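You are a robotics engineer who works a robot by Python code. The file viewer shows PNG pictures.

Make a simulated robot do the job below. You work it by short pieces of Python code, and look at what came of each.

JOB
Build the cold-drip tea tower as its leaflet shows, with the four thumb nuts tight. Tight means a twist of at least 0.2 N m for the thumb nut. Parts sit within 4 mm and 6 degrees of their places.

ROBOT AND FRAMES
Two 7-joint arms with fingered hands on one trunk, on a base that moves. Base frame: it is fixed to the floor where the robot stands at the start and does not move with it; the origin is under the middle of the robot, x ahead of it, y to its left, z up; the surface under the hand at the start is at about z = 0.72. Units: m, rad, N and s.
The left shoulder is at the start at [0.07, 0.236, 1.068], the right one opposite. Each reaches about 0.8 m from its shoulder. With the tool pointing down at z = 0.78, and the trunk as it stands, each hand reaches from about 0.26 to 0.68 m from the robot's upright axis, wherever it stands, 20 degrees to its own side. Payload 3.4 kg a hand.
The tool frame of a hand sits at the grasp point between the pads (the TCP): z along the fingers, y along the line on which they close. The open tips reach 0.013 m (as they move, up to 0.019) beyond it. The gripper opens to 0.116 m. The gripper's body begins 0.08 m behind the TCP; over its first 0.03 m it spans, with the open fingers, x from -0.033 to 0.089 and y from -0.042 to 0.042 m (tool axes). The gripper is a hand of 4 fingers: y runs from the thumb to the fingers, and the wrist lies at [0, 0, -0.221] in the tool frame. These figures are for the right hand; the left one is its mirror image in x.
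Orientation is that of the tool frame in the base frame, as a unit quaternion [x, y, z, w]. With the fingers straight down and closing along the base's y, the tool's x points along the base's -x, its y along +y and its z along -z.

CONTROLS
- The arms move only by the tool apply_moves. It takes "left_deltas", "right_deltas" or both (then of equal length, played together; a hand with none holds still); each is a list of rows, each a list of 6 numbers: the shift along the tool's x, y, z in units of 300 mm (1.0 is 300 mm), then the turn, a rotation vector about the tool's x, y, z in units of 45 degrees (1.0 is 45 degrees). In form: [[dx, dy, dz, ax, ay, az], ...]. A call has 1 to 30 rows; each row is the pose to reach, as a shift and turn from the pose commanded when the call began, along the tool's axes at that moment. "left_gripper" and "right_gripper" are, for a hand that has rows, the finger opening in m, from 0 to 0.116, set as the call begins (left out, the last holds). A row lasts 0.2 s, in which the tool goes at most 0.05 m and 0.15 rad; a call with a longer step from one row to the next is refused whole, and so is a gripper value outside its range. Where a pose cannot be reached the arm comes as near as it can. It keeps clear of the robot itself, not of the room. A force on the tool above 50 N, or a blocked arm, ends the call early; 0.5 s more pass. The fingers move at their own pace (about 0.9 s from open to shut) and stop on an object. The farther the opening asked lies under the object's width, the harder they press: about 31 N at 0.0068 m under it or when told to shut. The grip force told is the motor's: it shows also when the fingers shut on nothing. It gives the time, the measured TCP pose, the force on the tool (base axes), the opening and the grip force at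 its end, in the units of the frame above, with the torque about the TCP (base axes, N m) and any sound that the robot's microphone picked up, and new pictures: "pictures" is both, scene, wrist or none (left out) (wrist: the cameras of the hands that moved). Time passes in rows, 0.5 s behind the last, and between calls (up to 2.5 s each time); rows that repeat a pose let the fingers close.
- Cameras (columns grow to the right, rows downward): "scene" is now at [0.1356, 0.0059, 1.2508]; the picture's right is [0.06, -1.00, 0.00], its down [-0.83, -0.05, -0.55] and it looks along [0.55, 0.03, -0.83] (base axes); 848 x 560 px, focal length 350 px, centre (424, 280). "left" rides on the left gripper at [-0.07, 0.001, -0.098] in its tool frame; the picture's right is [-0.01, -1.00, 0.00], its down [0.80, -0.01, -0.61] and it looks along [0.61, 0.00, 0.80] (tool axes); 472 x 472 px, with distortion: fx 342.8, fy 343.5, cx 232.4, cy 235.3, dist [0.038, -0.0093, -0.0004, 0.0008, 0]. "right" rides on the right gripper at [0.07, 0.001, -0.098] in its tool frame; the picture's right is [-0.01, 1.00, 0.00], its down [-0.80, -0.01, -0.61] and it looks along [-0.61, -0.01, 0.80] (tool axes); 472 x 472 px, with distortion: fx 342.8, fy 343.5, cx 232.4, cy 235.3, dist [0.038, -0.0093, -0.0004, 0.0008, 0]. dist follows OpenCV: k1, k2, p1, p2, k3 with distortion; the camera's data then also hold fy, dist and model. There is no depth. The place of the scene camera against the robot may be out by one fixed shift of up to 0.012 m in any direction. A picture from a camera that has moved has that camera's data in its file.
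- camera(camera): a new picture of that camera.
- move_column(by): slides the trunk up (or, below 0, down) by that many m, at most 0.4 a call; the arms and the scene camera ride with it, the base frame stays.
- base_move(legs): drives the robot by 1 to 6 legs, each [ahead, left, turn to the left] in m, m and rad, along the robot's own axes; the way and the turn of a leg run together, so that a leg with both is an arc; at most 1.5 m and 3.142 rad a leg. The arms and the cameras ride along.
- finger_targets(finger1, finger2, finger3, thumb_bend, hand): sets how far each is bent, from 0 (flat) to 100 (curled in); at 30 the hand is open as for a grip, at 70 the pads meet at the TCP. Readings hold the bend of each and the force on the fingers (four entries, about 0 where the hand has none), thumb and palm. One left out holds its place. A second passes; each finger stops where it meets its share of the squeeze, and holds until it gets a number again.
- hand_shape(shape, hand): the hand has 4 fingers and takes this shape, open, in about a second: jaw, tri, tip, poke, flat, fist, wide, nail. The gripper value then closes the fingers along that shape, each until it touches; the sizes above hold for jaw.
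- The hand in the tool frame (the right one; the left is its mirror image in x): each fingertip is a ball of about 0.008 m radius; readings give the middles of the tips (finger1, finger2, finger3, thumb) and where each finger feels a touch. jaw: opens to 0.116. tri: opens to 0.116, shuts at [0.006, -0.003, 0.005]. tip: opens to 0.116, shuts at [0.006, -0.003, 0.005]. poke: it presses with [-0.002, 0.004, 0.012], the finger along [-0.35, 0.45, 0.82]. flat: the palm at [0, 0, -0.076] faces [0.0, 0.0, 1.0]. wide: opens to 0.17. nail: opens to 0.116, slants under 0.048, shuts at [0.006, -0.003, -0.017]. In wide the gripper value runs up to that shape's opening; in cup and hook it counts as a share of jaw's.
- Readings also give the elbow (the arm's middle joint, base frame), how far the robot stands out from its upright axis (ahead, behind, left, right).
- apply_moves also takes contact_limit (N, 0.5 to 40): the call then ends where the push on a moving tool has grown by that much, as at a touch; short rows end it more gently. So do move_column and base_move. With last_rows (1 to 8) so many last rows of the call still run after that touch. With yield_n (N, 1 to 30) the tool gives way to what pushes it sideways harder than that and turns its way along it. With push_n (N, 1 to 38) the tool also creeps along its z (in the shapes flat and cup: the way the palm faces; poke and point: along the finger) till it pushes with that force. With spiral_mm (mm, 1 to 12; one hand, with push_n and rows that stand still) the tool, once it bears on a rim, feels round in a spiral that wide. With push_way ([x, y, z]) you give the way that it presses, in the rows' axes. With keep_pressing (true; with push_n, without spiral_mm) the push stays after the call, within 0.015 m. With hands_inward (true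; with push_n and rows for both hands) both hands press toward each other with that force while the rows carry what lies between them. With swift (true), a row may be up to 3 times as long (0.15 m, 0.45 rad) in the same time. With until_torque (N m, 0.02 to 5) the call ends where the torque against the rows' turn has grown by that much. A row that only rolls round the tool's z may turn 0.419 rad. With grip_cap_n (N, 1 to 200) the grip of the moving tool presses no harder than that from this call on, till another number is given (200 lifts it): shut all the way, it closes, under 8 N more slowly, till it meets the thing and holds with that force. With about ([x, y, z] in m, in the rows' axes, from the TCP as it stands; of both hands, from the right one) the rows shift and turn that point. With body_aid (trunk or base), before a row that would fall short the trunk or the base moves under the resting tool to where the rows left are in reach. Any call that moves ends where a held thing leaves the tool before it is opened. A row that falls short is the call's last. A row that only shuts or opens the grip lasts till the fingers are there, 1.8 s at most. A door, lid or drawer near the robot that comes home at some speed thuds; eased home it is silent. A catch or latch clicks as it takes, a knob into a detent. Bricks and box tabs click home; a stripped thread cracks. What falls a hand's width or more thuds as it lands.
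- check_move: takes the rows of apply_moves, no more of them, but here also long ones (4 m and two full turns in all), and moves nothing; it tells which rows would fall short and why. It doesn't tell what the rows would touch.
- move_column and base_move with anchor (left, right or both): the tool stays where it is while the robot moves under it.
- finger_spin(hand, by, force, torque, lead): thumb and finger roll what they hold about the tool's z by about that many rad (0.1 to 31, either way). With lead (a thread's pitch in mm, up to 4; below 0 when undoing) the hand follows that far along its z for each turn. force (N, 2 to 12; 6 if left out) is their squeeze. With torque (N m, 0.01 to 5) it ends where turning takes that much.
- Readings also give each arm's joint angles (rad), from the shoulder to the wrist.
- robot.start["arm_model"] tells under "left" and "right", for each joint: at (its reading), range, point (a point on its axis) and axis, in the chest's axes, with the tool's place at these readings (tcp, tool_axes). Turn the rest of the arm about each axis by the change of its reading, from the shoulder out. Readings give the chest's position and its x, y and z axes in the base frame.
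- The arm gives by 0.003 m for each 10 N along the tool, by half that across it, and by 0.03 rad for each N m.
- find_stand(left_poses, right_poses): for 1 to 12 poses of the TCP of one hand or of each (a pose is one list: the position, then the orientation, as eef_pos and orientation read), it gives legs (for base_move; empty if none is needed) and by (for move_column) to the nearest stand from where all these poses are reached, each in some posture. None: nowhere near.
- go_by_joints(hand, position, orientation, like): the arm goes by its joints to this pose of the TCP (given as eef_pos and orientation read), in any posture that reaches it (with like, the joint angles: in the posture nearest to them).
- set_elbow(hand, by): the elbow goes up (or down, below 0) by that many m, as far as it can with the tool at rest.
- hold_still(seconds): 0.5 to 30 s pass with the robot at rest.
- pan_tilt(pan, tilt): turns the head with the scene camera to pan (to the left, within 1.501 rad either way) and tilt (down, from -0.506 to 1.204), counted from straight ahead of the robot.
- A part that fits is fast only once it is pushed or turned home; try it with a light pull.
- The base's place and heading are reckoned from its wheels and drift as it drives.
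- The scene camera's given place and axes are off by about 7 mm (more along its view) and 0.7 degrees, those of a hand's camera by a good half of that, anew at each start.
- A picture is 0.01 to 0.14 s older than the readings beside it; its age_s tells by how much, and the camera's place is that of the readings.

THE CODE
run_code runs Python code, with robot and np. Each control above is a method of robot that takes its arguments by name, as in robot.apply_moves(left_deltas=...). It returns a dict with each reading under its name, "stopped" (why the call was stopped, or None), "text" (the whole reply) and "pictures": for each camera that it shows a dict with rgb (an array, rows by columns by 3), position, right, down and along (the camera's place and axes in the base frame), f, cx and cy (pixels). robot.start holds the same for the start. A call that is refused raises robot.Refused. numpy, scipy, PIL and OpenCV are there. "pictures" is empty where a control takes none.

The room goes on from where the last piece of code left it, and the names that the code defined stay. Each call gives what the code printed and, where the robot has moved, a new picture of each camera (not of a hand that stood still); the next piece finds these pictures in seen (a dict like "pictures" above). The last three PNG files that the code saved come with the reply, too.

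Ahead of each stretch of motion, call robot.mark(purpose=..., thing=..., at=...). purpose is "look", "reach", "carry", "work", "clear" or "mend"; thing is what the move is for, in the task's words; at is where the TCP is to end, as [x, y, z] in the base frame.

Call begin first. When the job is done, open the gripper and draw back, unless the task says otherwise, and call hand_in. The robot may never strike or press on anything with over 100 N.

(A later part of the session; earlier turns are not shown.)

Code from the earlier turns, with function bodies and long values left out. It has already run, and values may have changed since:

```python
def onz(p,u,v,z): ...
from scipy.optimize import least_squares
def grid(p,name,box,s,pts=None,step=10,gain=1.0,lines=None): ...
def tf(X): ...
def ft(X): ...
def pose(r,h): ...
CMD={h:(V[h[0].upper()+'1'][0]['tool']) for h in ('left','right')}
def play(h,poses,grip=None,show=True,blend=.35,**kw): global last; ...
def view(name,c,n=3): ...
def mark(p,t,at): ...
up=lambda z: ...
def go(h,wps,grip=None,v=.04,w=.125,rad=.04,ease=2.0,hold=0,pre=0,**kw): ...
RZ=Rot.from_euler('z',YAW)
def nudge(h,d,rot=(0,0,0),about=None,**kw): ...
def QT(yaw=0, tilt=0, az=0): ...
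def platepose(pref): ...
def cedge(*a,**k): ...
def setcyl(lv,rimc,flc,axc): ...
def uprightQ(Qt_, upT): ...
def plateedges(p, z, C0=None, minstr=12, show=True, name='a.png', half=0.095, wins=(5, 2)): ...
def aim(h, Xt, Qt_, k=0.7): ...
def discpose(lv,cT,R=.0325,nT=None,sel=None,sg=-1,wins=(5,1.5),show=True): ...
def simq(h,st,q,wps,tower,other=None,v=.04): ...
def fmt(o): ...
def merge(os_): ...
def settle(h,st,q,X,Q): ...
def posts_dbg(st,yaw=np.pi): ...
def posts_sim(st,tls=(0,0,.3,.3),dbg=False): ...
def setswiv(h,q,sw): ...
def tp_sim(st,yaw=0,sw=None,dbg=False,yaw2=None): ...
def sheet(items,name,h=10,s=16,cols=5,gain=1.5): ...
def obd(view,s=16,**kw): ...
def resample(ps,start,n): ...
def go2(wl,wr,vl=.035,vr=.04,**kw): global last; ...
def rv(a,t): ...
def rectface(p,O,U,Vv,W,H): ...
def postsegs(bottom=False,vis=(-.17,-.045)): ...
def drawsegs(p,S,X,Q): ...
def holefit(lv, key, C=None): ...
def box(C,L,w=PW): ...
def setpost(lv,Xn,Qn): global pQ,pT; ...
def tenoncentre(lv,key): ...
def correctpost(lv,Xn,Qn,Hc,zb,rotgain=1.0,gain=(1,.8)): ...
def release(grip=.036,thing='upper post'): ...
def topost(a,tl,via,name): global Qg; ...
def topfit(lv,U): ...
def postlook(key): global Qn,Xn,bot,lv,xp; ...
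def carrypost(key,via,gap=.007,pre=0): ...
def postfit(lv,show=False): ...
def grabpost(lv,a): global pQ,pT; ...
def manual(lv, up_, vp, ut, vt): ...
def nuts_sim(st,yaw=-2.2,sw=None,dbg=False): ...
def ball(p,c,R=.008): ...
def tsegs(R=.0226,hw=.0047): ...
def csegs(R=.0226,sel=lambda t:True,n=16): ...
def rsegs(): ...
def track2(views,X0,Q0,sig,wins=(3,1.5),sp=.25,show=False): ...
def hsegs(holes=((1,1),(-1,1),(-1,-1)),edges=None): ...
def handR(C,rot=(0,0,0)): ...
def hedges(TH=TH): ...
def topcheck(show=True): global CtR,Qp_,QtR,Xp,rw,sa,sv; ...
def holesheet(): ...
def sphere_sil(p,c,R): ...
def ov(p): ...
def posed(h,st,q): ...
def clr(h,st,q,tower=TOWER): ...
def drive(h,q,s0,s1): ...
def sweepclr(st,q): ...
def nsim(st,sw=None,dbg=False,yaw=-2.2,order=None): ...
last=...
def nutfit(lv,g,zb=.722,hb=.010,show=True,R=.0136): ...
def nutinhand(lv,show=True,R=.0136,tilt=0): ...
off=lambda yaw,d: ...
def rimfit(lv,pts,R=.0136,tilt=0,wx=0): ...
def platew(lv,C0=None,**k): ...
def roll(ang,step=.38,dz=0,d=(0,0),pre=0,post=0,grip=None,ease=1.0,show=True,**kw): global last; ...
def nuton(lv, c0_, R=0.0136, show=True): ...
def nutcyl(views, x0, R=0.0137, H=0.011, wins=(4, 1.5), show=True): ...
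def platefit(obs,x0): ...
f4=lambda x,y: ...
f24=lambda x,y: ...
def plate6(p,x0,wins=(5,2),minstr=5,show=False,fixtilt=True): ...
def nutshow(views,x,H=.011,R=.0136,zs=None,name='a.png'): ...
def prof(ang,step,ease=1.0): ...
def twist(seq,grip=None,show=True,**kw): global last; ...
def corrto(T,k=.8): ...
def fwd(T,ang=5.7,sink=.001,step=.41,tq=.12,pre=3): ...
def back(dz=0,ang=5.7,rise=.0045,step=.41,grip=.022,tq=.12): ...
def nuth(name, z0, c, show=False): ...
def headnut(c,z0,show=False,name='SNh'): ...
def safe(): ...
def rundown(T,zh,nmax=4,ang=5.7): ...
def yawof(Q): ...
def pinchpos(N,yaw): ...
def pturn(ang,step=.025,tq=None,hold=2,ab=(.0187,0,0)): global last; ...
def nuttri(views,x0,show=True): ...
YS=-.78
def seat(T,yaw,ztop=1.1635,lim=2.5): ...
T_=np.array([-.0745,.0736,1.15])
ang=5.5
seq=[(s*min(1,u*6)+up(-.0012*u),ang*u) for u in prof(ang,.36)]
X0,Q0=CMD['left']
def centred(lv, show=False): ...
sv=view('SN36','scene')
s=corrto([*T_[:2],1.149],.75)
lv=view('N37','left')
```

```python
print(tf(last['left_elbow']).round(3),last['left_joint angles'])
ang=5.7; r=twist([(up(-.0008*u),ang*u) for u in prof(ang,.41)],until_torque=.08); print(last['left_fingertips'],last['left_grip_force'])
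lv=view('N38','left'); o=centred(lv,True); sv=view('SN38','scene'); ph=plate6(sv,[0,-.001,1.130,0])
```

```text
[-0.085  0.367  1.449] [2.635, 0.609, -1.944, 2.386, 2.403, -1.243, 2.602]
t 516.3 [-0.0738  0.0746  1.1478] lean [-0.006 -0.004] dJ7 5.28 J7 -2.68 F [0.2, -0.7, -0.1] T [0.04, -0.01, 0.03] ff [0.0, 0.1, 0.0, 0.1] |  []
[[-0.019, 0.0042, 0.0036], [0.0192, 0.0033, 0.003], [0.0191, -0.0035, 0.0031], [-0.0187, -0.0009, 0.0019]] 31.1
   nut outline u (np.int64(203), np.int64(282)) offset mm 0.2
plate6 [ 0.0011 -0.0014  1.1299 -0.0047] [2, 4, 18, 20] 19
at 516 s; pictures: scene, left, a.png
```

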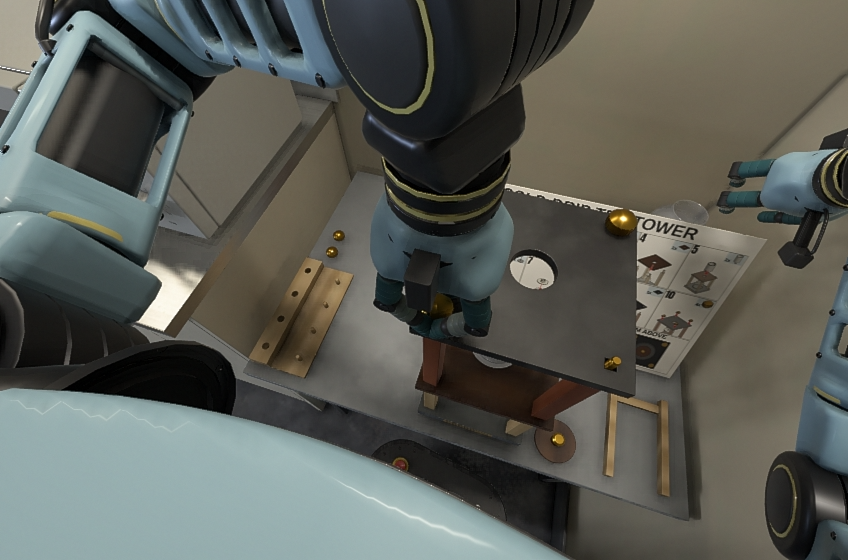

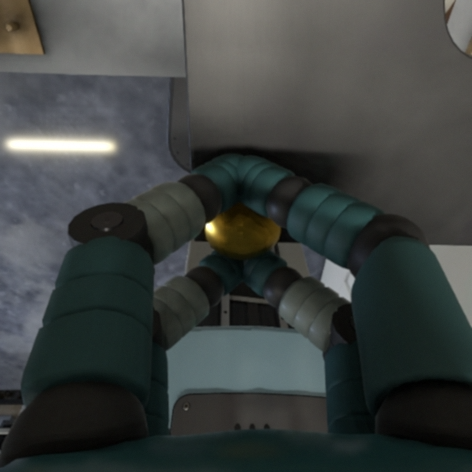

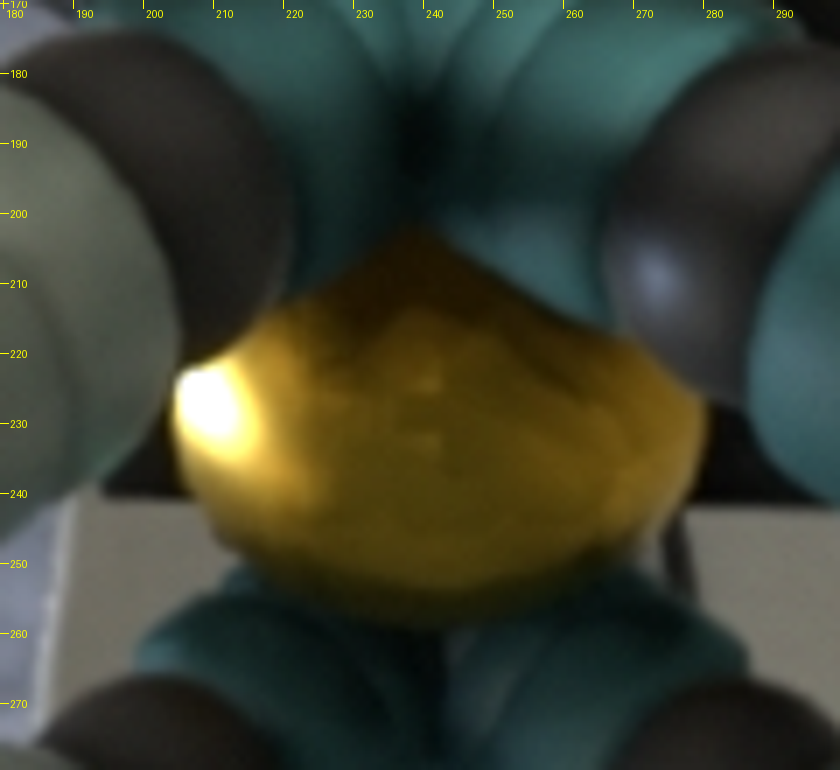

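```python
def fwd(T,ang=5.7,sink=.0,step=.41,tq=.1,pre=3):
    s=corrto(T,.6)
    return twist([(s,0)]*pre+[(s+up(-sink*u),ang*u) for u in prof(ang,step)],grip=0.0,until_torque=tq)
def plateok(lim=.004):
    import io,contextlib
    sv=view('SNh','scene',n=1)
    with contextlib.redirect_stdout(io.StringIO()): p=plate6(sv,[0,-.001,1.130,0])
    print('   plate',p.round(4)); return np.abs(p[:2]).max()<lim and abs(p[3])<.025
def cycle(T,n,**k):
    for i in range(n):
        back()
        if not(safe() and plateok()): return False
        fwd(T,**k)
        o=centred(view('Nc','left',n=1))
        if not(safe() and abs(o)<.0018 and plateok()): return False
    return True
T_=np.array([-.0742,.0738,1.1485]); tot=11.2
ok=cycle(T_,2); tot+=11.4; print(ok)
lv=view('N39','left'); centred(lv,True)
```

```text
t 520.6 [-0.0748  0.0761  1.1501] lean [-0.006  0.001] dJ7 -5.26 J7 2.58 F [-0.3, 0.4, -0.8] T [-0.03, -0.01, -0.02] ff [0.0, 0.0, 0.0, 0.1] |  []
   plate [ 0.0002 -0.0012  1.1302 -0.0018]
t 524.8 [-0.0745  0.0717  1.1487] lean [-0.004  0.004] dJ7 5.26 J7 -2.68 F [0.5, 0.2, 0.4] T [-0.01, -0.02, 0.04] ff [0.1, 0.0, 0.0, 0.0] |  []
   nut outline u (np.int64(200), np.int64(278)) offset mm -1.1
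   plate [ 0.0006 -0.0019  1.1294 -0.0018]
t 529.5 [-0.0752  0.073   1.1472] lean [ 0.001 -0.004] dJ7 -5.30 J7 2.62 F [0.4, -0.1, 0.1] T [-0.02, -0.02, -0.01] ff [0.1, 0.0, 0.0, 0.0] |  []
   plate [ 0.0006 -0.0017  1.1298 -0.0034]
t 534.4 [-0.0751  0.0733  1.1484] lean [-0.004 -0.002] dJ7 5.32 J7 -2.70 F [0.5, -1.1, -1.1] T [0.01, 0.0, 0.02] ff [0.1, 0.1, 0.0, 0.0] |  []
   nut outline u (np.int64(203), np.int64(280)) offset mm -0.2
   plate [ 0.0015 -0.0021  1.1292 -0.0002]
True
   nut outline u (np.int64(203), np.int64(280)) offset mm -0.2
at 534 s; pictures: scene, a.png
```

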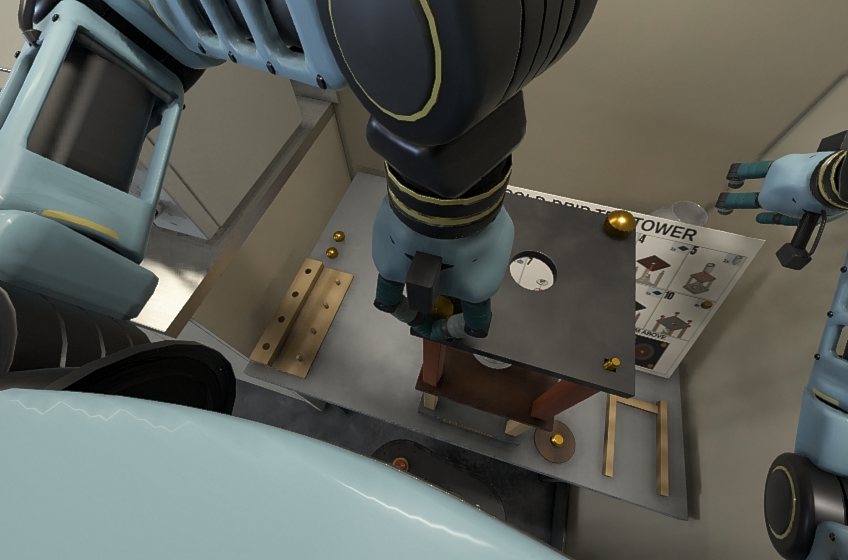

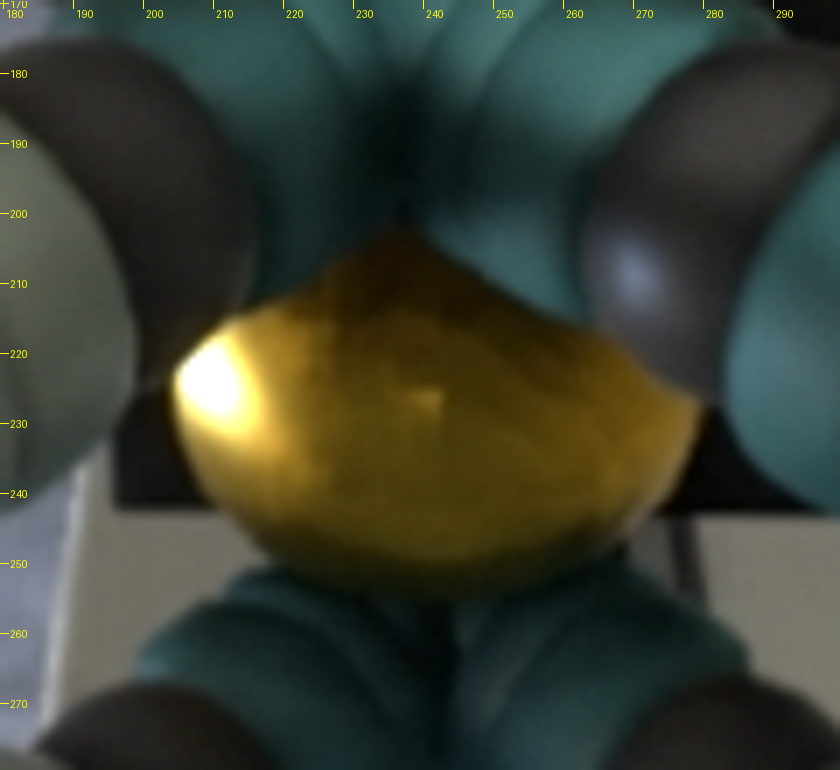

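```python
def topinch(N,ang=5.6,z=1.1485):
    X,Q=CMD['left']; y1=yawof(Q)+ang; Xm,_=pose(last,'left')
    s=ft(pinchpos([*N[:2],z],y1))-Xm; s0=np.array([*(ft([*N[:2],z])-Xm)[:2]*.6,s[2]]); h=up(.0045)
    seq=[(s0+h,0)]*2+[(s0+h,-ang*u) for u in prof(ang,.41)]+[(s0+(s-s0)*u+h*k,-ang) for u,k in((.3,1),(.7,.8),(1,.4),(1,0))]
    return twist(seq,grip=.042,until_torque=.12)
def nutintool(lv,zn=1.1475,show=True):
    X,Q=lv['tool']; c=X+Q.apply([.019,0,0]); c[2]=zn; x=tf(c); az=yawof(Q)
    for w in(8,4,2):
        g_=dict(lv); a=lv['rgb'].astype(float); m=np.clip((a[...,0]-a[...,2])/(a.sum(2)+40)*600,0,255); g_['rgb']=np.repeat(m[...,None],3,2).astype(np.uint8)
        obs=cedge(g_,ft(x),.0138,w,-1,n=40,sel=lambda t:np.cos(t-az)<.2)
        s=least_squares(lambda p:np.array([np.linalg.norm(tf(onz(lv,*e,zn))[:2]-p)-.0138 for e in obs])*1e3,x[:2],x_scale=1e-3,loss='cauchy',f_scale=.3); x[:2]=s.x
    t=Q.inv().apply(ft(x)-X); print('   nut',x.round(4),'in tool',t.round(4),(np.abs(s.fun)<.5).sum(),len(obs))
    if show: nutshow([(lv,55)],x,H=.0105,R=.0138)
    return x,t
r=topinch(T_); plateok(); lv=view('N40','left'); x,t=nutintool(lv)
```

```text
t 539.8 [-0.0583  0.0611  1.1485] lean [0.002 0.001] dJ7 -5.20 J7 2.50 F [0.7, 0.0, -0.1] T [0.01, 0.0, 0.02] ff [0.1, 0.0, 0.1, 0.1] |  []
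   plate [ 0.0002 -0.0015  1.1304  0.0011]
   nut [-0.0746  0.0739  1.1475] in tool [ 0.0206 -0.0001  0.0012] 17 22
at 540 s; pictures: scene, left, q.png, a.png
```

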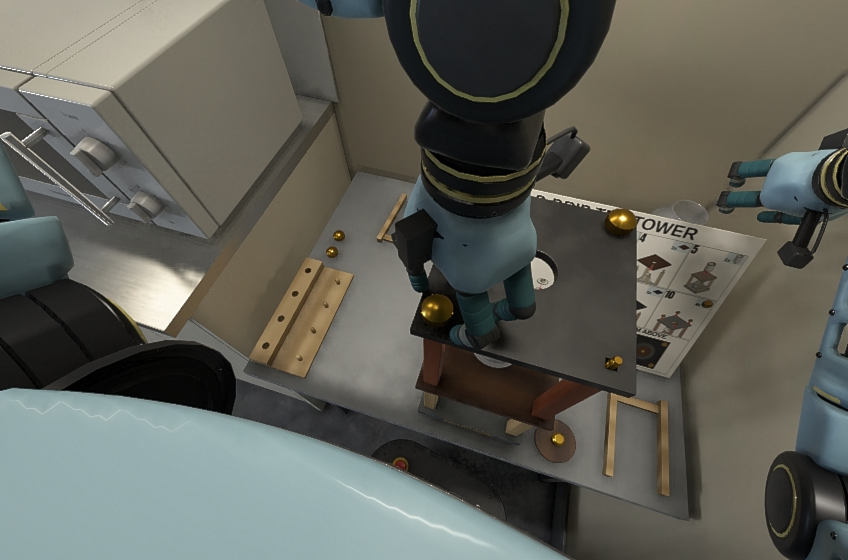

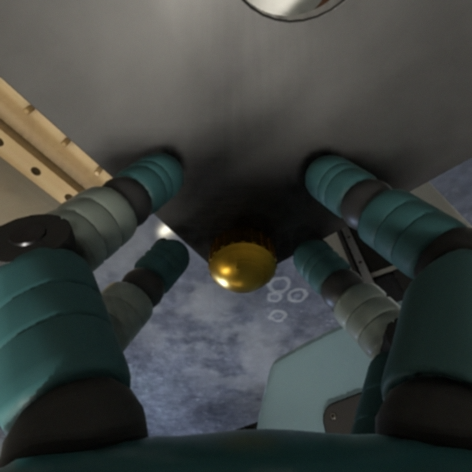

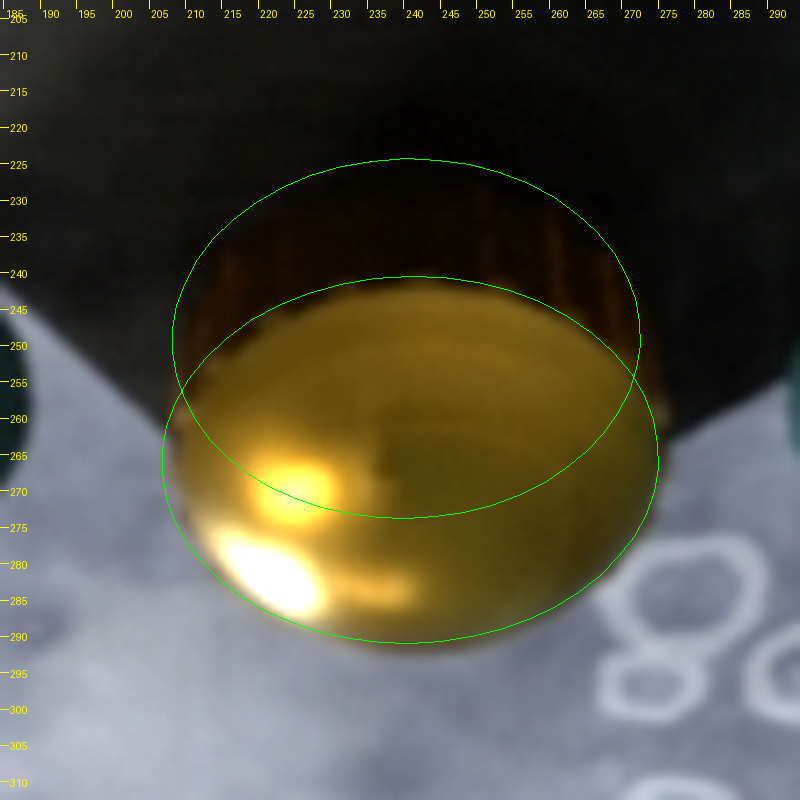

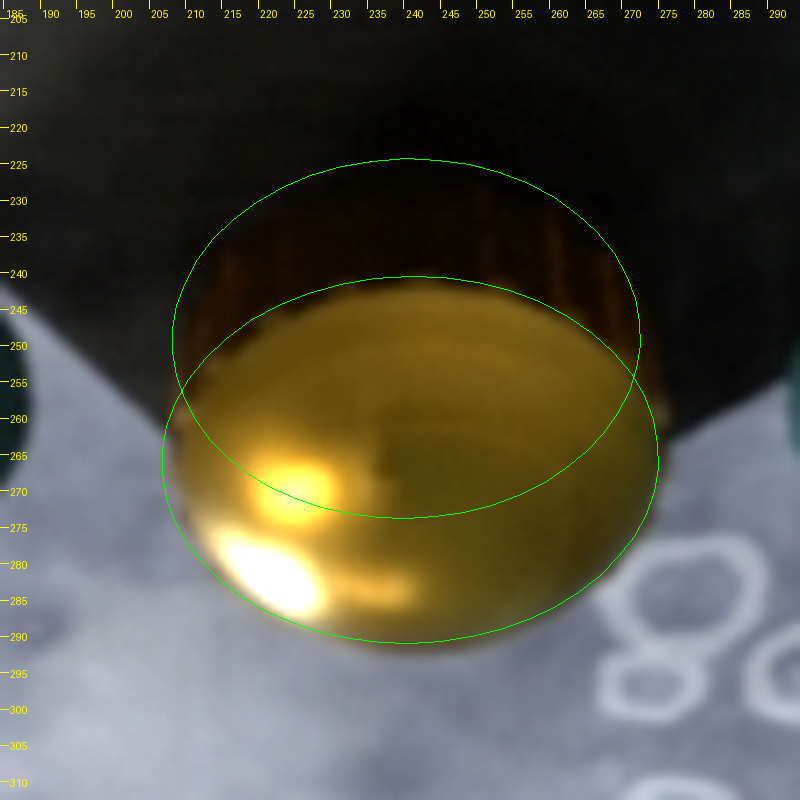

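```python
def pinch(t,k=.8):
    X,Q=CMD['left']; r=play('left',[(X+Q.apply([k*(t[0]-.019),k*t[1],0]),Q)]*8,grip=0.0,grip_cap_n=200,blend=0); return r
r=pinch(t)
tq=pturn(2.9,step=.1,tq=.1,hold=0,ab=(.019,0,0)); plateok()
```

```text
left t 542.0 tab [-0.0586  0.0618  1.1476] lean [0.002 0.001] yaw -0.677 F [0.3, 0.5, -1.8] T [-0.01, -0.03, 0.02] gap 0.0095 ff [0.0, 23.6, 23.6, 0.0, 0.0, 0.1]
   q [2.569, 0.578, -1.93, 2.327, 2.358, -1.257, 2.503] elbow(tab) [-0.072  0.36   1.442] chest [0.049, 0.0795, 1.2458]
   | left_touch: [-, [0.0174, 0.0125, 0.0044], [0.0191, -0.0128, 0.004], -]
left t 548.5 tab [-0.0904  0.0827  1.1481] lean [ 0.002 -0.002] yaw 2.707 F [-1.2, 0.0, -1.9] T [-0.03, 0.08, 0.03] gap 0.0096 ff [0.0, 28.0, 27.7, 0.1, 0.0, 0.0]
   q [2.044, 0.695, -1.407, 2.45, 2.155, -1.576, -0.07] elbow(tab) [-0.01   0.376  1.349] chest [0.0496, 0.0793, 1.2433]
   | left_touch: [-, [0.0178, 0.0138, 0.0037], [0.019, -0.0129, 0.0034], -]
   turned 2.899 meanF None
   twist about the nut 0.042
   plate [ 0.0014 -0.0015  1.1304 -0.0078]
at 549 s; pictures: scene, left
```

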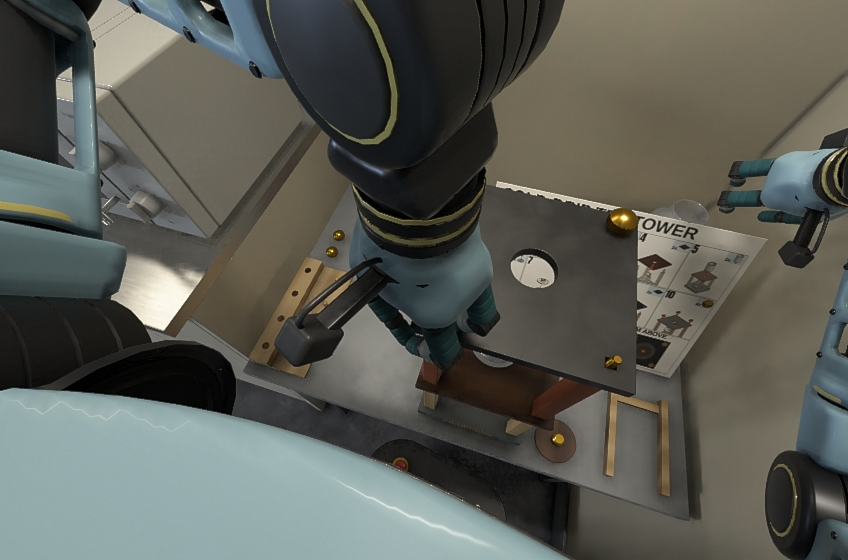

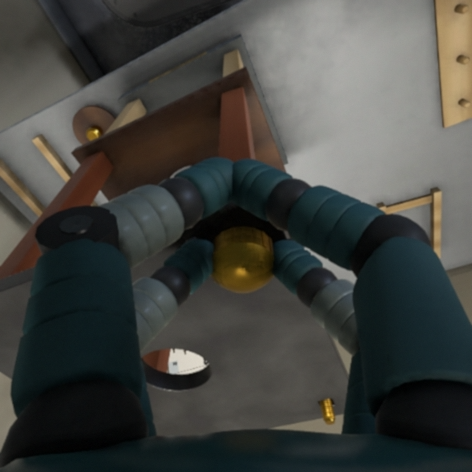

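```python
tq=pturn(2.6,step=.1,tq=.09,hold=0,ab=(.019,0,0)); plateok()
```

```text
left t 553.9 tab [-0.076   0.0948  1.1473] lean [-0.006  0.005] yaw 1.670 F [-0.2, -0.8, -1.3] T [0.04, -0.01, 0.05] gap 0.0096 ff [0.0, 28.3, 27.8, 0.0, 0.1, 0.0]
   q [1.834, 0.728, -1.26, 2.443, 2.079, -1.719, -1.108] elbow(tab) [0.003 0.381 1.309] chest [0.0497, 0.0793, 1.2455]
   | left_touch: [-, [0.0177, 0.0126, 0.0039], [0.0189, -0.0126, 0.0041], -]
   | stopped in row 11 (left hand): the torque grew by the amount asked; the commanded pose is now the measured one
   turned 1.037 meanF None
   twist about the nut 0.053
   plate [ 0.0012 -0.0017  1.1303 -0.0051]
at 554 s; pictures: scene, left
```

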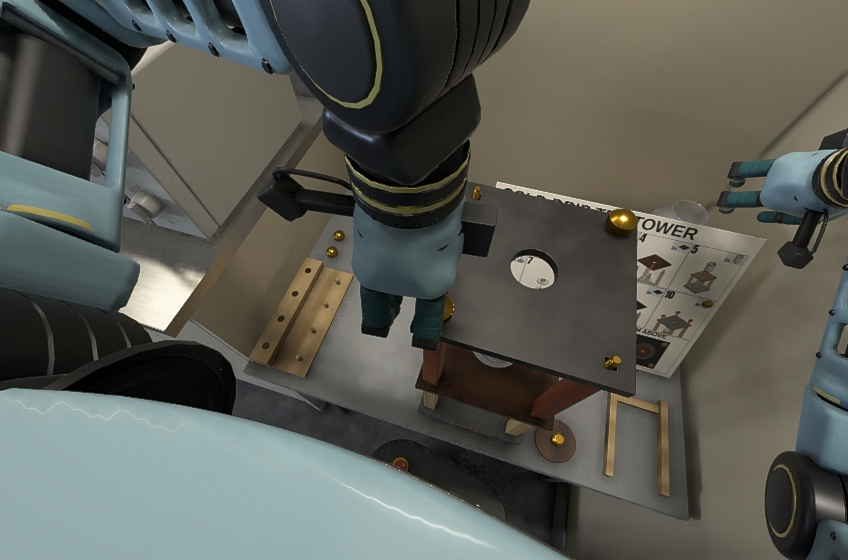

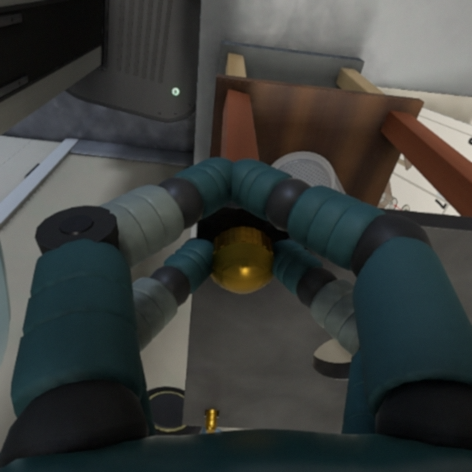

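```python
tq=pturn(.7,step=.025,tq=.22,hold=0,ab=(.0185,0,0)); plateok(); lv=view('N41','left'); x,t=nutintool(lv,show=False)
```

```text
left t 564.5 tab [-0.0631  0.0932  1.1496] lean [-0.008 -0.003] yaw 0.969 F [1.2, 1.6, 1.7] T [-0.05, 0.05, 0.03] gap 0.0 ff [0.0, 0.0, 4.2, 0.0, 0.0, 0.1]
   q [1.735, 0.703, -1.178, 2.402, 2.037, -1.799, -1.815] elbow(tab) [0.013 0.376 1.287] chest [0.05, 0.0792, 1.2409]
   | left_touch: [-, -, [0.0224, -0.0023, 0.0048], -]
   turned 0.701 meanF None
   twist about the nut 0.034
   plate [-0.0045 -0.0011  1.1372 -0.0096]
   nut [-0.08    0.0726  1.1475] in tool [0.0259 0.0015 0.0019] 9 19
at 565 s; pictures: scene, left
```

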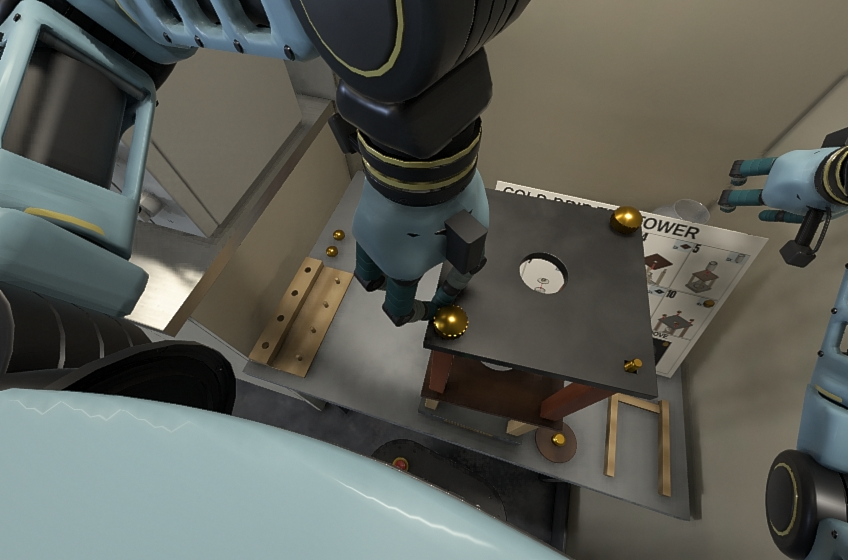

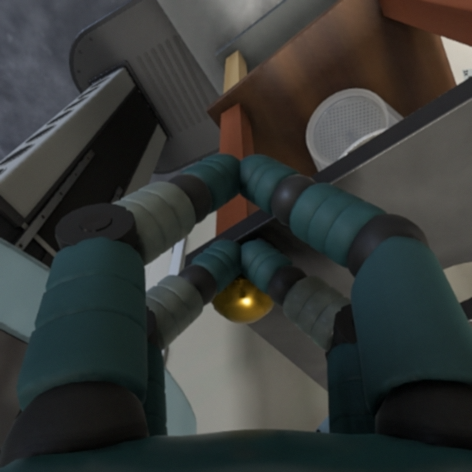

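```python
sv=view('SN42','scene'); p=plate6(sv,[-.004,-.014,1.131,.0],wins=(10,5,2)); X,Q=pose(last,'left')
print(last['left_fingertips'], RZ.inv().apply(last['left_wrist_force']).round(1))
c=tf(onz(lv,243.5,295,1.1485)); print('nut',c.round(4),Q.inv().apply(ft(c)-X).round(4))
```

```text
plate6 [-0.0038 -0.009   1.1321  0.0666] [6, 7, 22, 15] 16
[[-0.0193, 0.0082, 0.0045], [0.0194, 0.0075, 0.0043], [0.019, -0.0074, 0.0047], [-0.0176, -0.0053, 0.0045]] [1.  1.8 1.7]
nut [-0.0834  0.062   1.1485] [ 0.0372 -0.0009  0.0013]
at 565 s; pictures: none, as the robot has not moved
```

```python
mark('mend','thumb nut',ft([-.052,.108,1.149]))
X,Q=CMD['left']
r=go('left',[(X+RZ.apply([.011,.0150,0]),Q)],v=.002,ease=1.5,blend=0)
plateok(); lv=view('N43','left'); c=tf(onz(lv,243.5,295,1.148)); grid(lv,'a.png',(180,220,300,350),6,gain=1.7)
```

```text
left t 567.1 tab [-0.0542  0.1072  1.1474] lean [-0.006  0.001] yaw 0.967 F [0.5, 0.1, -0.2] T [0.01, 0.01, 0.04] gap 0.0 ff [0.0, 0.0, 0.0, 0.0, 0.0, 0.0]
   q [1.712, 0.773, -1.164, 2.41, 2.028, -1.82, -1.88] elbow(tab) [0.003 0.395 1.281] chest [0.05, 0.0791, 1.2415]
   plate [ 0.0003 -0.0019  1.1303  0.0022]
at 567 s; pictures: scene, left, a.png
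```

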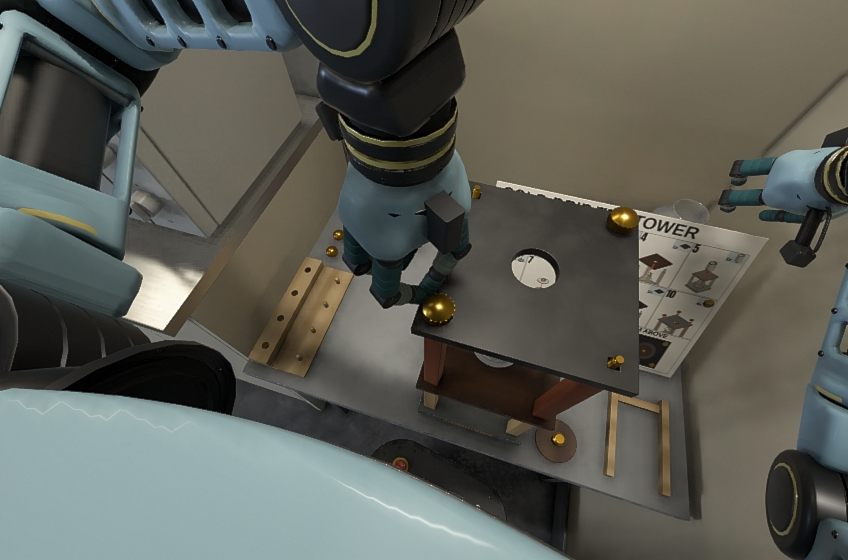

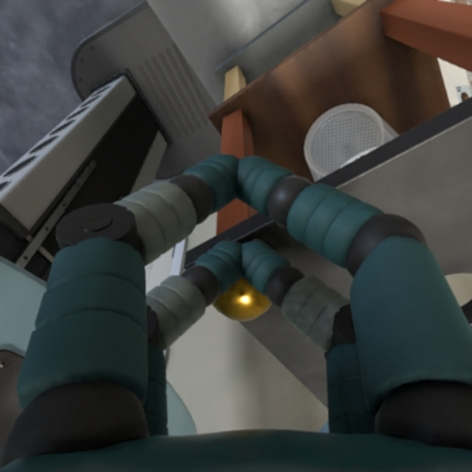

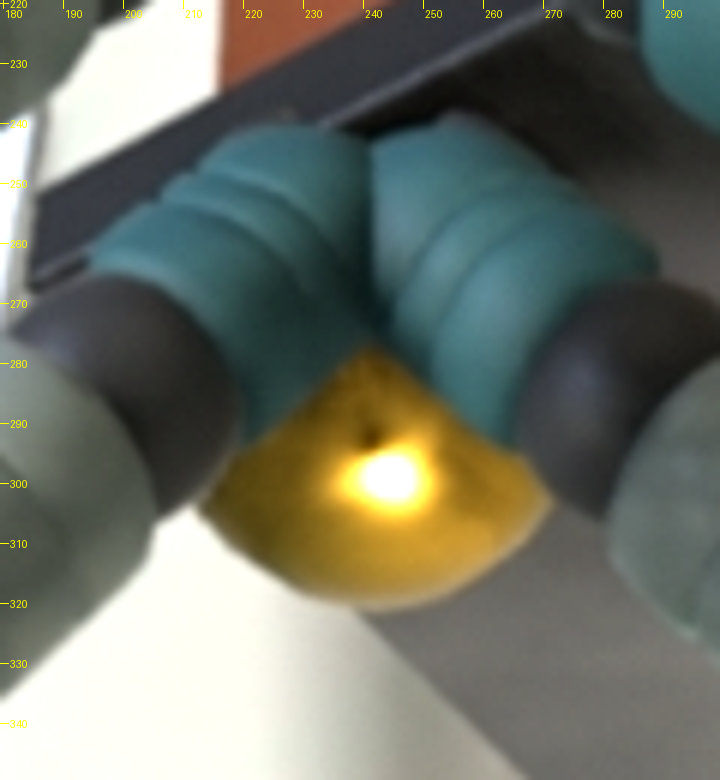

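```python
X,Q=CMD['left']; Xm,Qm=pose(last,'left'); N_=np.array([-.0746,.0735,1.148]); yw=yawof(Qm)
tg=N_+.018*np.array([np.cos(yw),np.sin(yw),0]); s=ft(tg)-Xm; h=up(.003)
r=twist([(h,0)]*2+[(s*u+h*k,0) for u,k in((.15,1),(.45,1),(.75,.8),(.95,.4),(1,0))],grip=.042)
plateok(); lv=view('N44','left'); x,t=nutintool(lv,zn=1.1468)
```

```text
t 568.9 [-0.0621  0.0888  1.1495] lean [-0.006  0.001] dJ7 -0.07 J7 -1.81 F [0.1, 0.4, -0.1] T [-0.01, -0.01, 0.04] ff [0.0, 0.0, 0.0, 0.0] |  []
   plate [ 0.0002 -0.0018  1.1305  0.0021]
   nut [-0.074   0.0746  1.1468] in tool [0.0181 0.0022 0.0029] 20 23
at 569 s; pictures: scene, left, q.png, a.png
```

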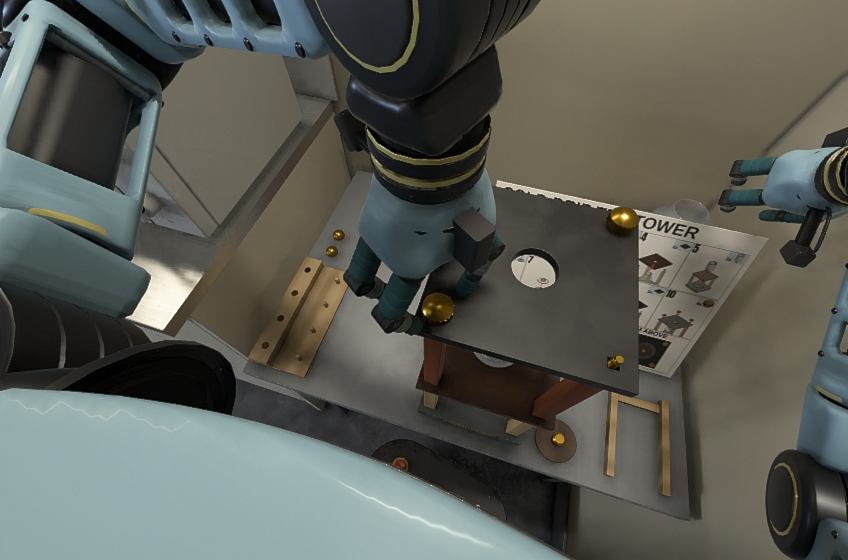

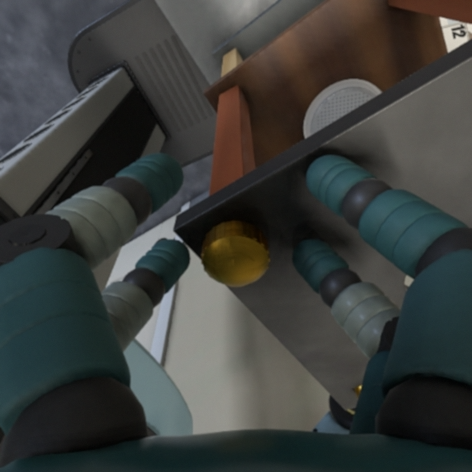

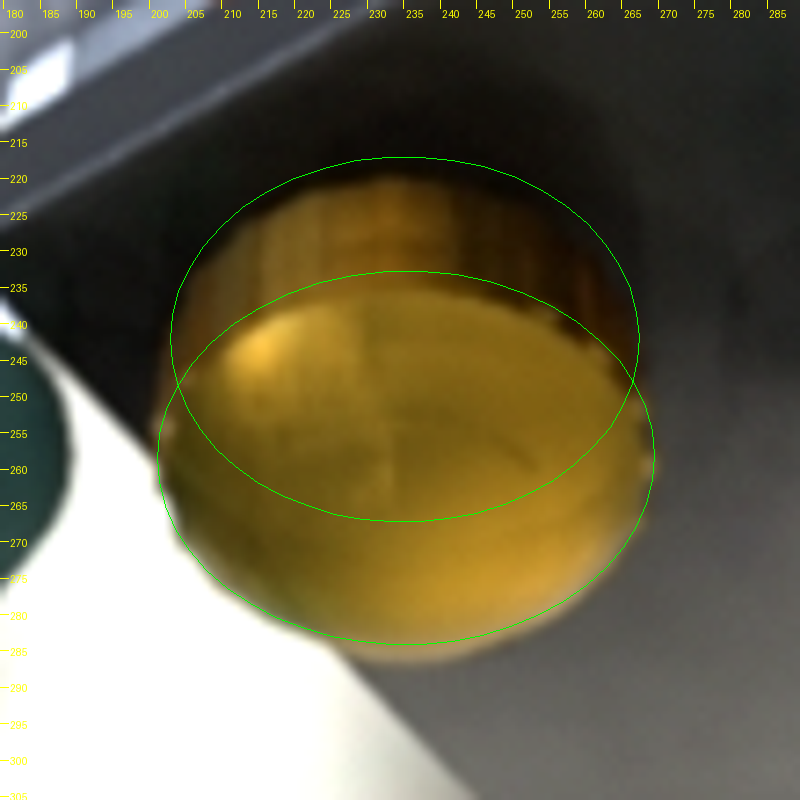

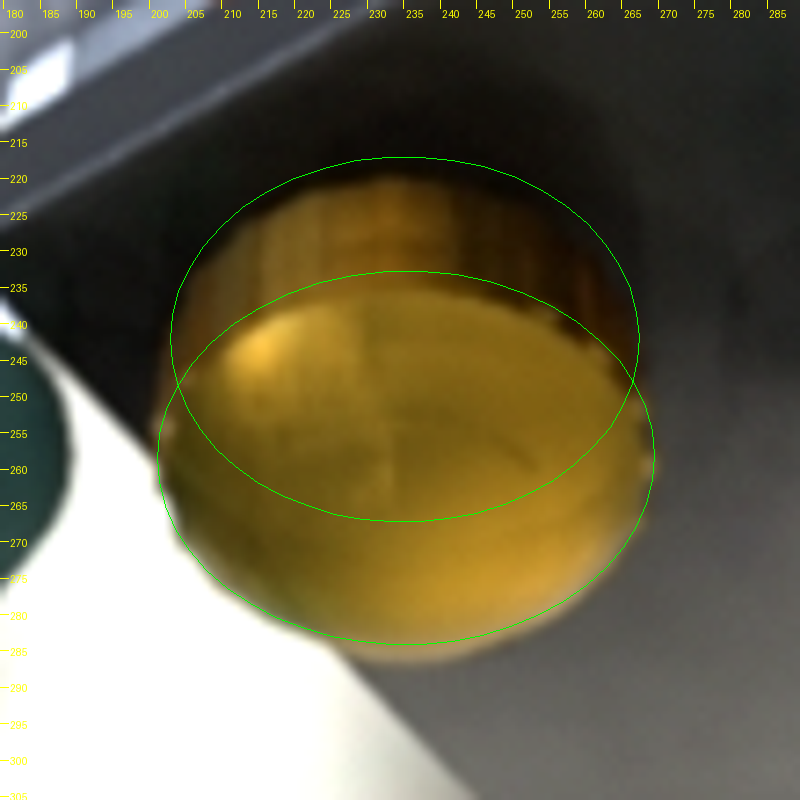

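```python
X,Q=CMD['left']; mark('work','thumb nut',X)
r=play('left',[(X+Q.apply([.0008,.0018,.0012]),Q)]*9,grip=0.0,grip_cap_n=200,blend=0)
lv=view('N45','left'); a45=lv['rgb']; plateok()
tq=pturn(.2,step=.04,tq=.24,hold=0,ab=(.0185,0,0)); plateok()
lv=view('N46','left'); grid(np.hstack([a45[200:310,180:300],lv['rgb'][200:310,180:300]]),'a.png',(0,0,240,110),7,gain=1.8)
```

```text
left t 571.3 tab [-0.0639  0.088   1.1472] lean [-0.006  0.001] yaw 0.967 F [0.4, -0.1, -1.7] T [0.01, -0.03, -0.02] gap 0.0103 ff [0.1, 20.4, 20.7, 0.0, 0.1, 0.1]
   q [1.728, 0.686, -1.178, 2.396, 2.028, -1.801, -1.805] elbow(tab) [0.015 0.373 1.287] chest [0.0501, 0.0789, 1.2415]
   | left_touch: [-, [0.0192, 0.0141, 0.0035], [0.0175, -0.0122, 0.0039], -]
   plate [ 0.0001 -0.0018  1.1304  0.0019]
left t 576.3 tab [-0.0623  0.0854  1.1474] lean [-0.01   0.002] yaw 0.793 F [2.4, 0.5, 2.0] T [0.02, 0.01, 0.19] gap 0.0111 ff [0.0, 28.7, 28.7, 0.0, 0.0, 0.0]
   q [1.763, 0.689, -1.225, 2.389, 2.028, -1.768, -1.998] elbow(tab) [0.013 0.372 1.295] chest [0.0495, 0.0798, 1.2429]
   | left_touch: [-, [0.0187, 0.0141, 0.0045], [0.0192, -0.0132, 0.0049], -]
   | stopped in row 5 (left hand): the torque grew by the amount asked; the commanded pose is now the measured one
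   turned 0.174 meanF None
   twist about the nut 0.170
   plate [-0.0008 -0.0025  1.1302 -0.0034]
at 579 s; pictures: scene, left, a.png
```

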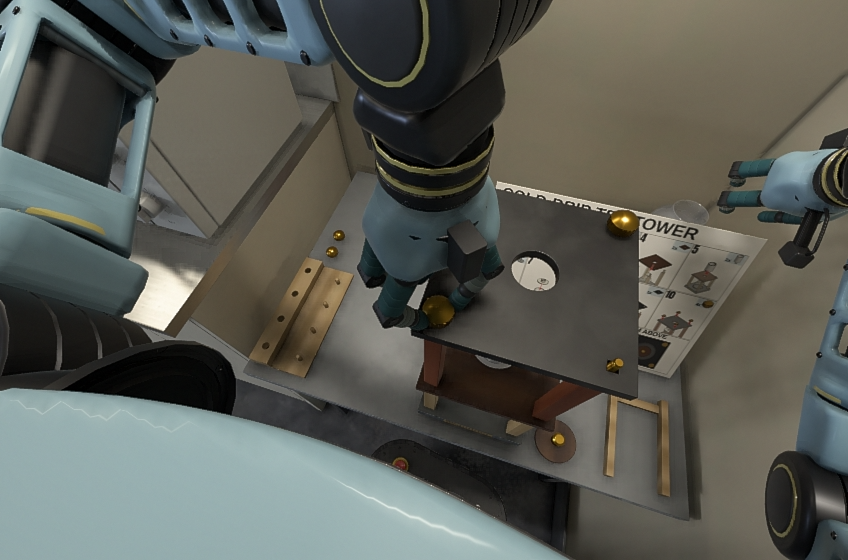

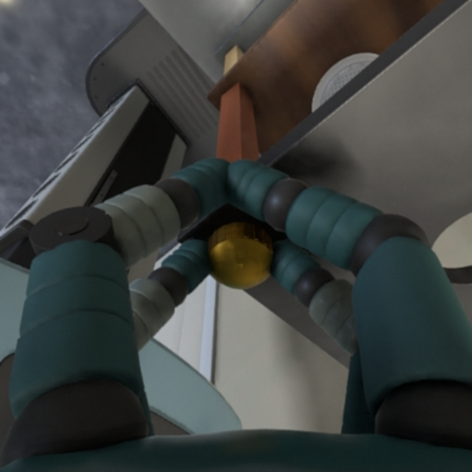

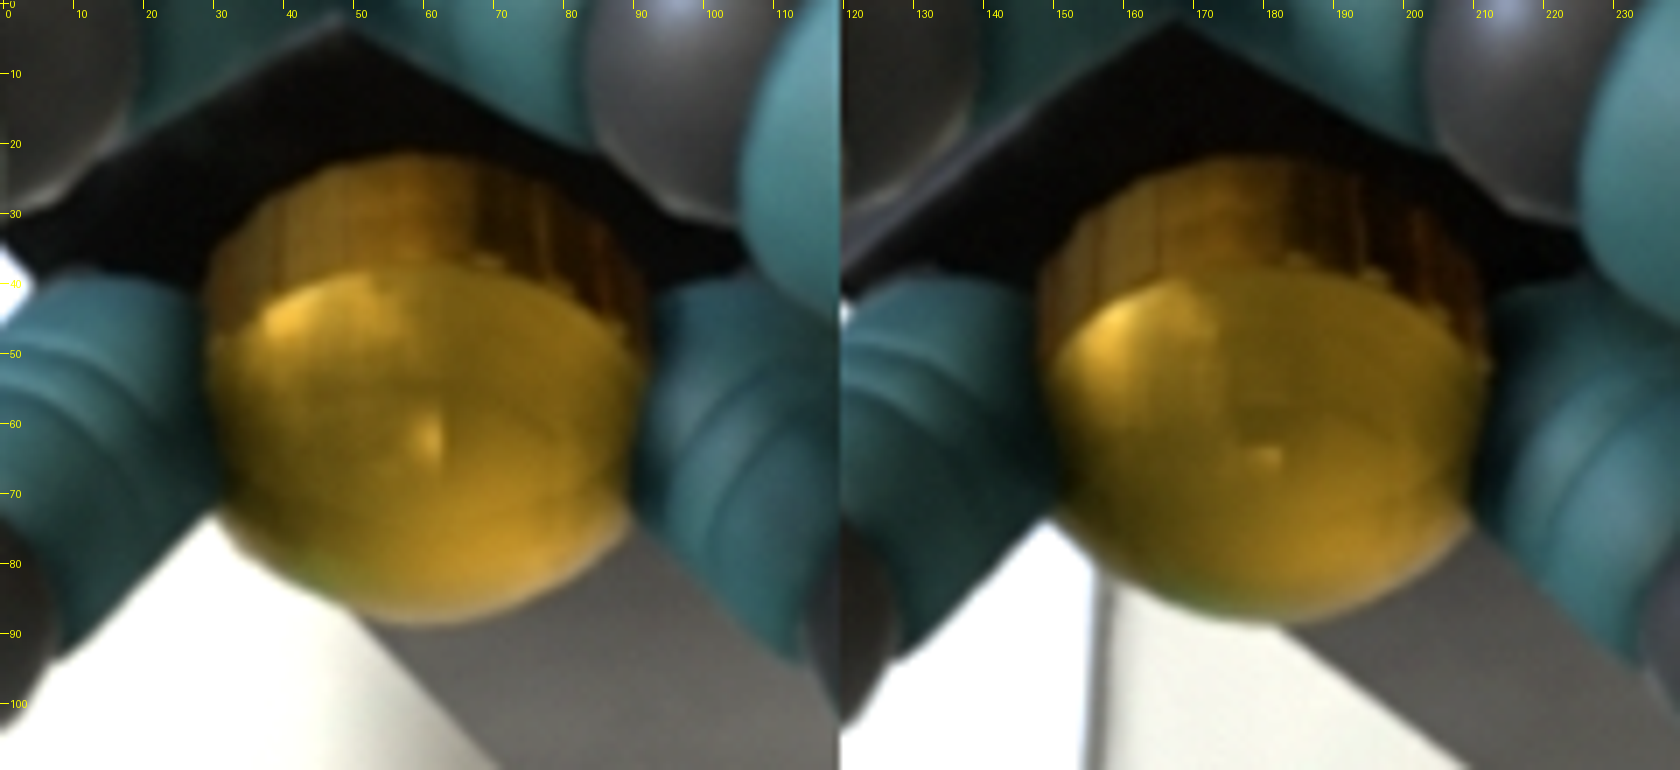

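```python
a46=lv['rgb']
tq=pturn(.24,step=.08,hold=0,ab=(.0185,0,0),tq=None); r0=last
lv=view('N47','left'); plateok(); grid(np.hstack([a46[200:310,180:300],lv['rgb'][200:310,180:300]]),'a.png',(0,0,240,110),7,gain=1.8)
```

```text
left t 582.3 tab [-0.059   0.0831  1.1467] lean [-0.014  0.003] yaw 0.560 F [0.8, 0.2, -1.1] T [-0.02, -0.01, 0.3] gap 0.0111 ff [0.0, 28.8, 29.1, 0.0, 0.1, 0.0]
   q [1.724, 0.667, -1.197, 2.372, 2.011, -1.799, -2.224] elbow(tab) [0.019 0.37  1.292] chest [0.0496, 0.0796, 1.2429]
   | left_touch: [-, [0.0182, 0.0146, 0.0035], [0.0194, -0.0127, 0.0034], -]
   turned 0.233 meanF None
   twist about the nut 0.297
   plate [-0.0012 -0.0023  1.1303 -0.0091]
at 584 s; pictures: scene, left, a.png
```

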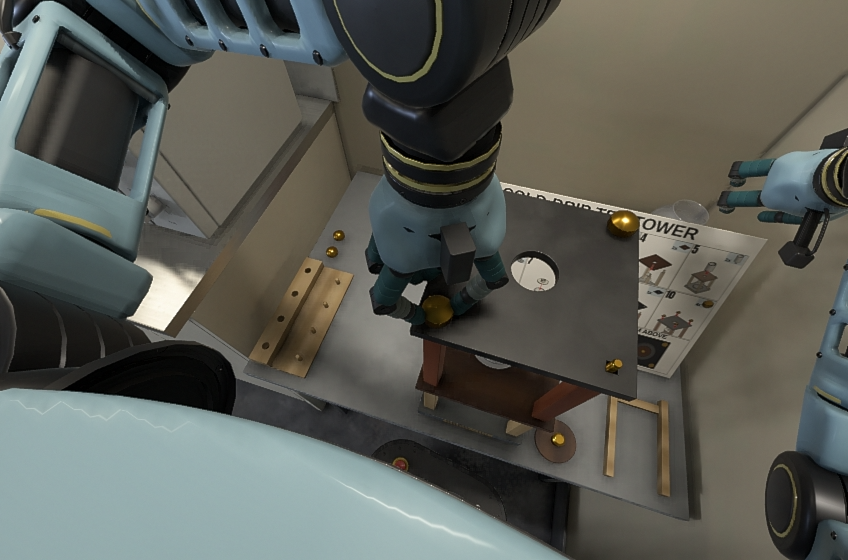

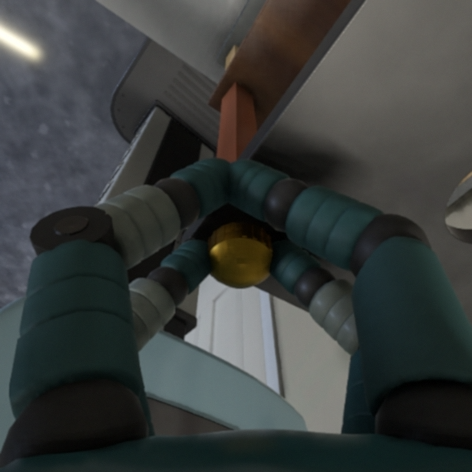

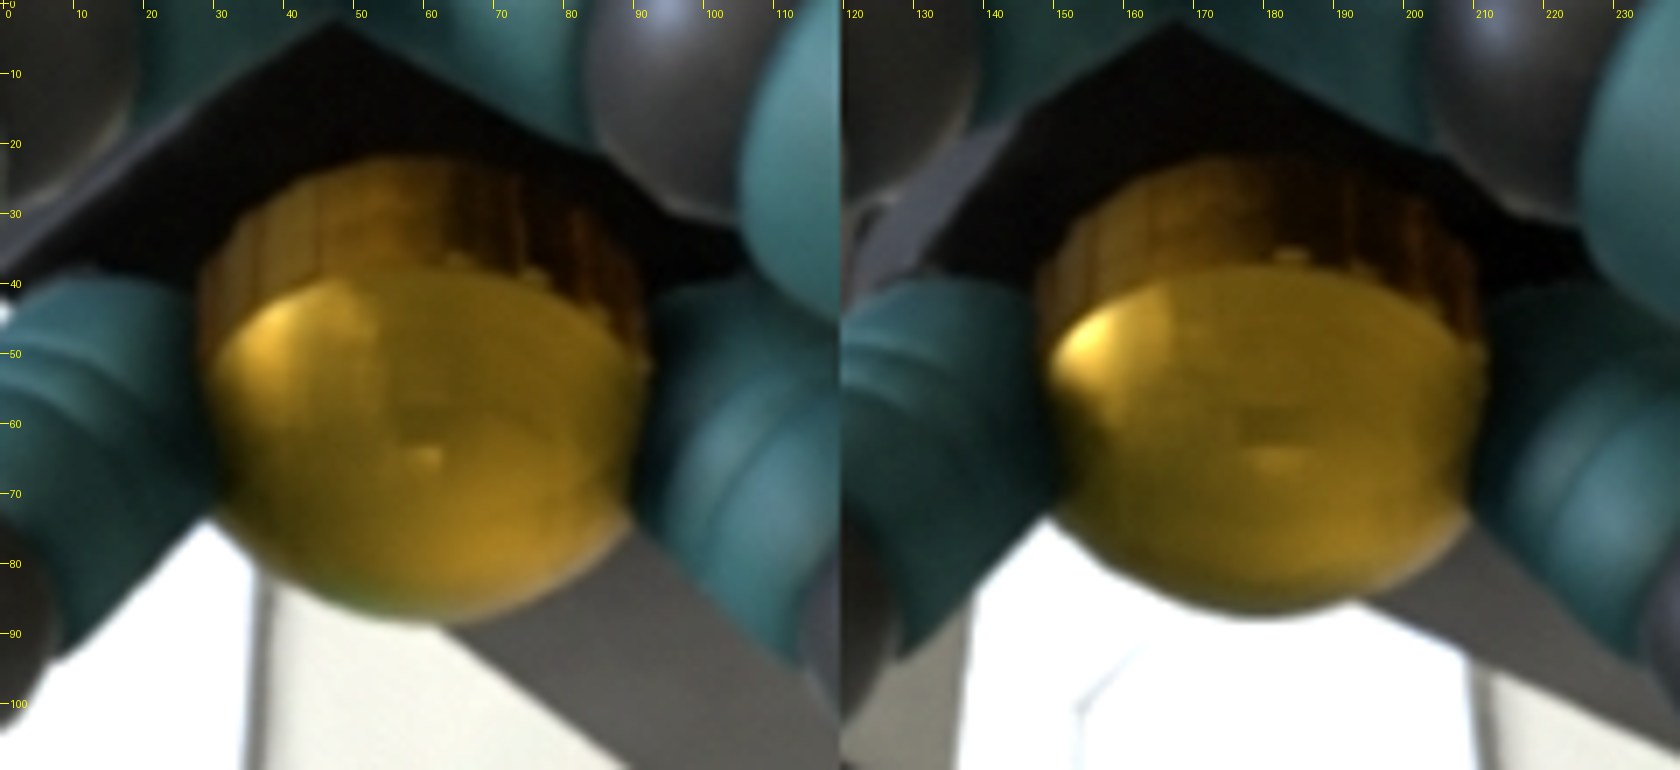

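```python
last=robot.hold_still(seconds=.5); print(last['left_wrist_force'],last['left_ft_torque'],last.get('left_mean force'),last['clock'],[l for l in last['text'].split('\n') if 'sound' in l.lower()])
```

```text
[1.3, -0.2, -1.3] [0.01, -0.02, 0.27] [1.13, 0.15, -0.74] 586.1 []
at 586 s; pictures: scene
```

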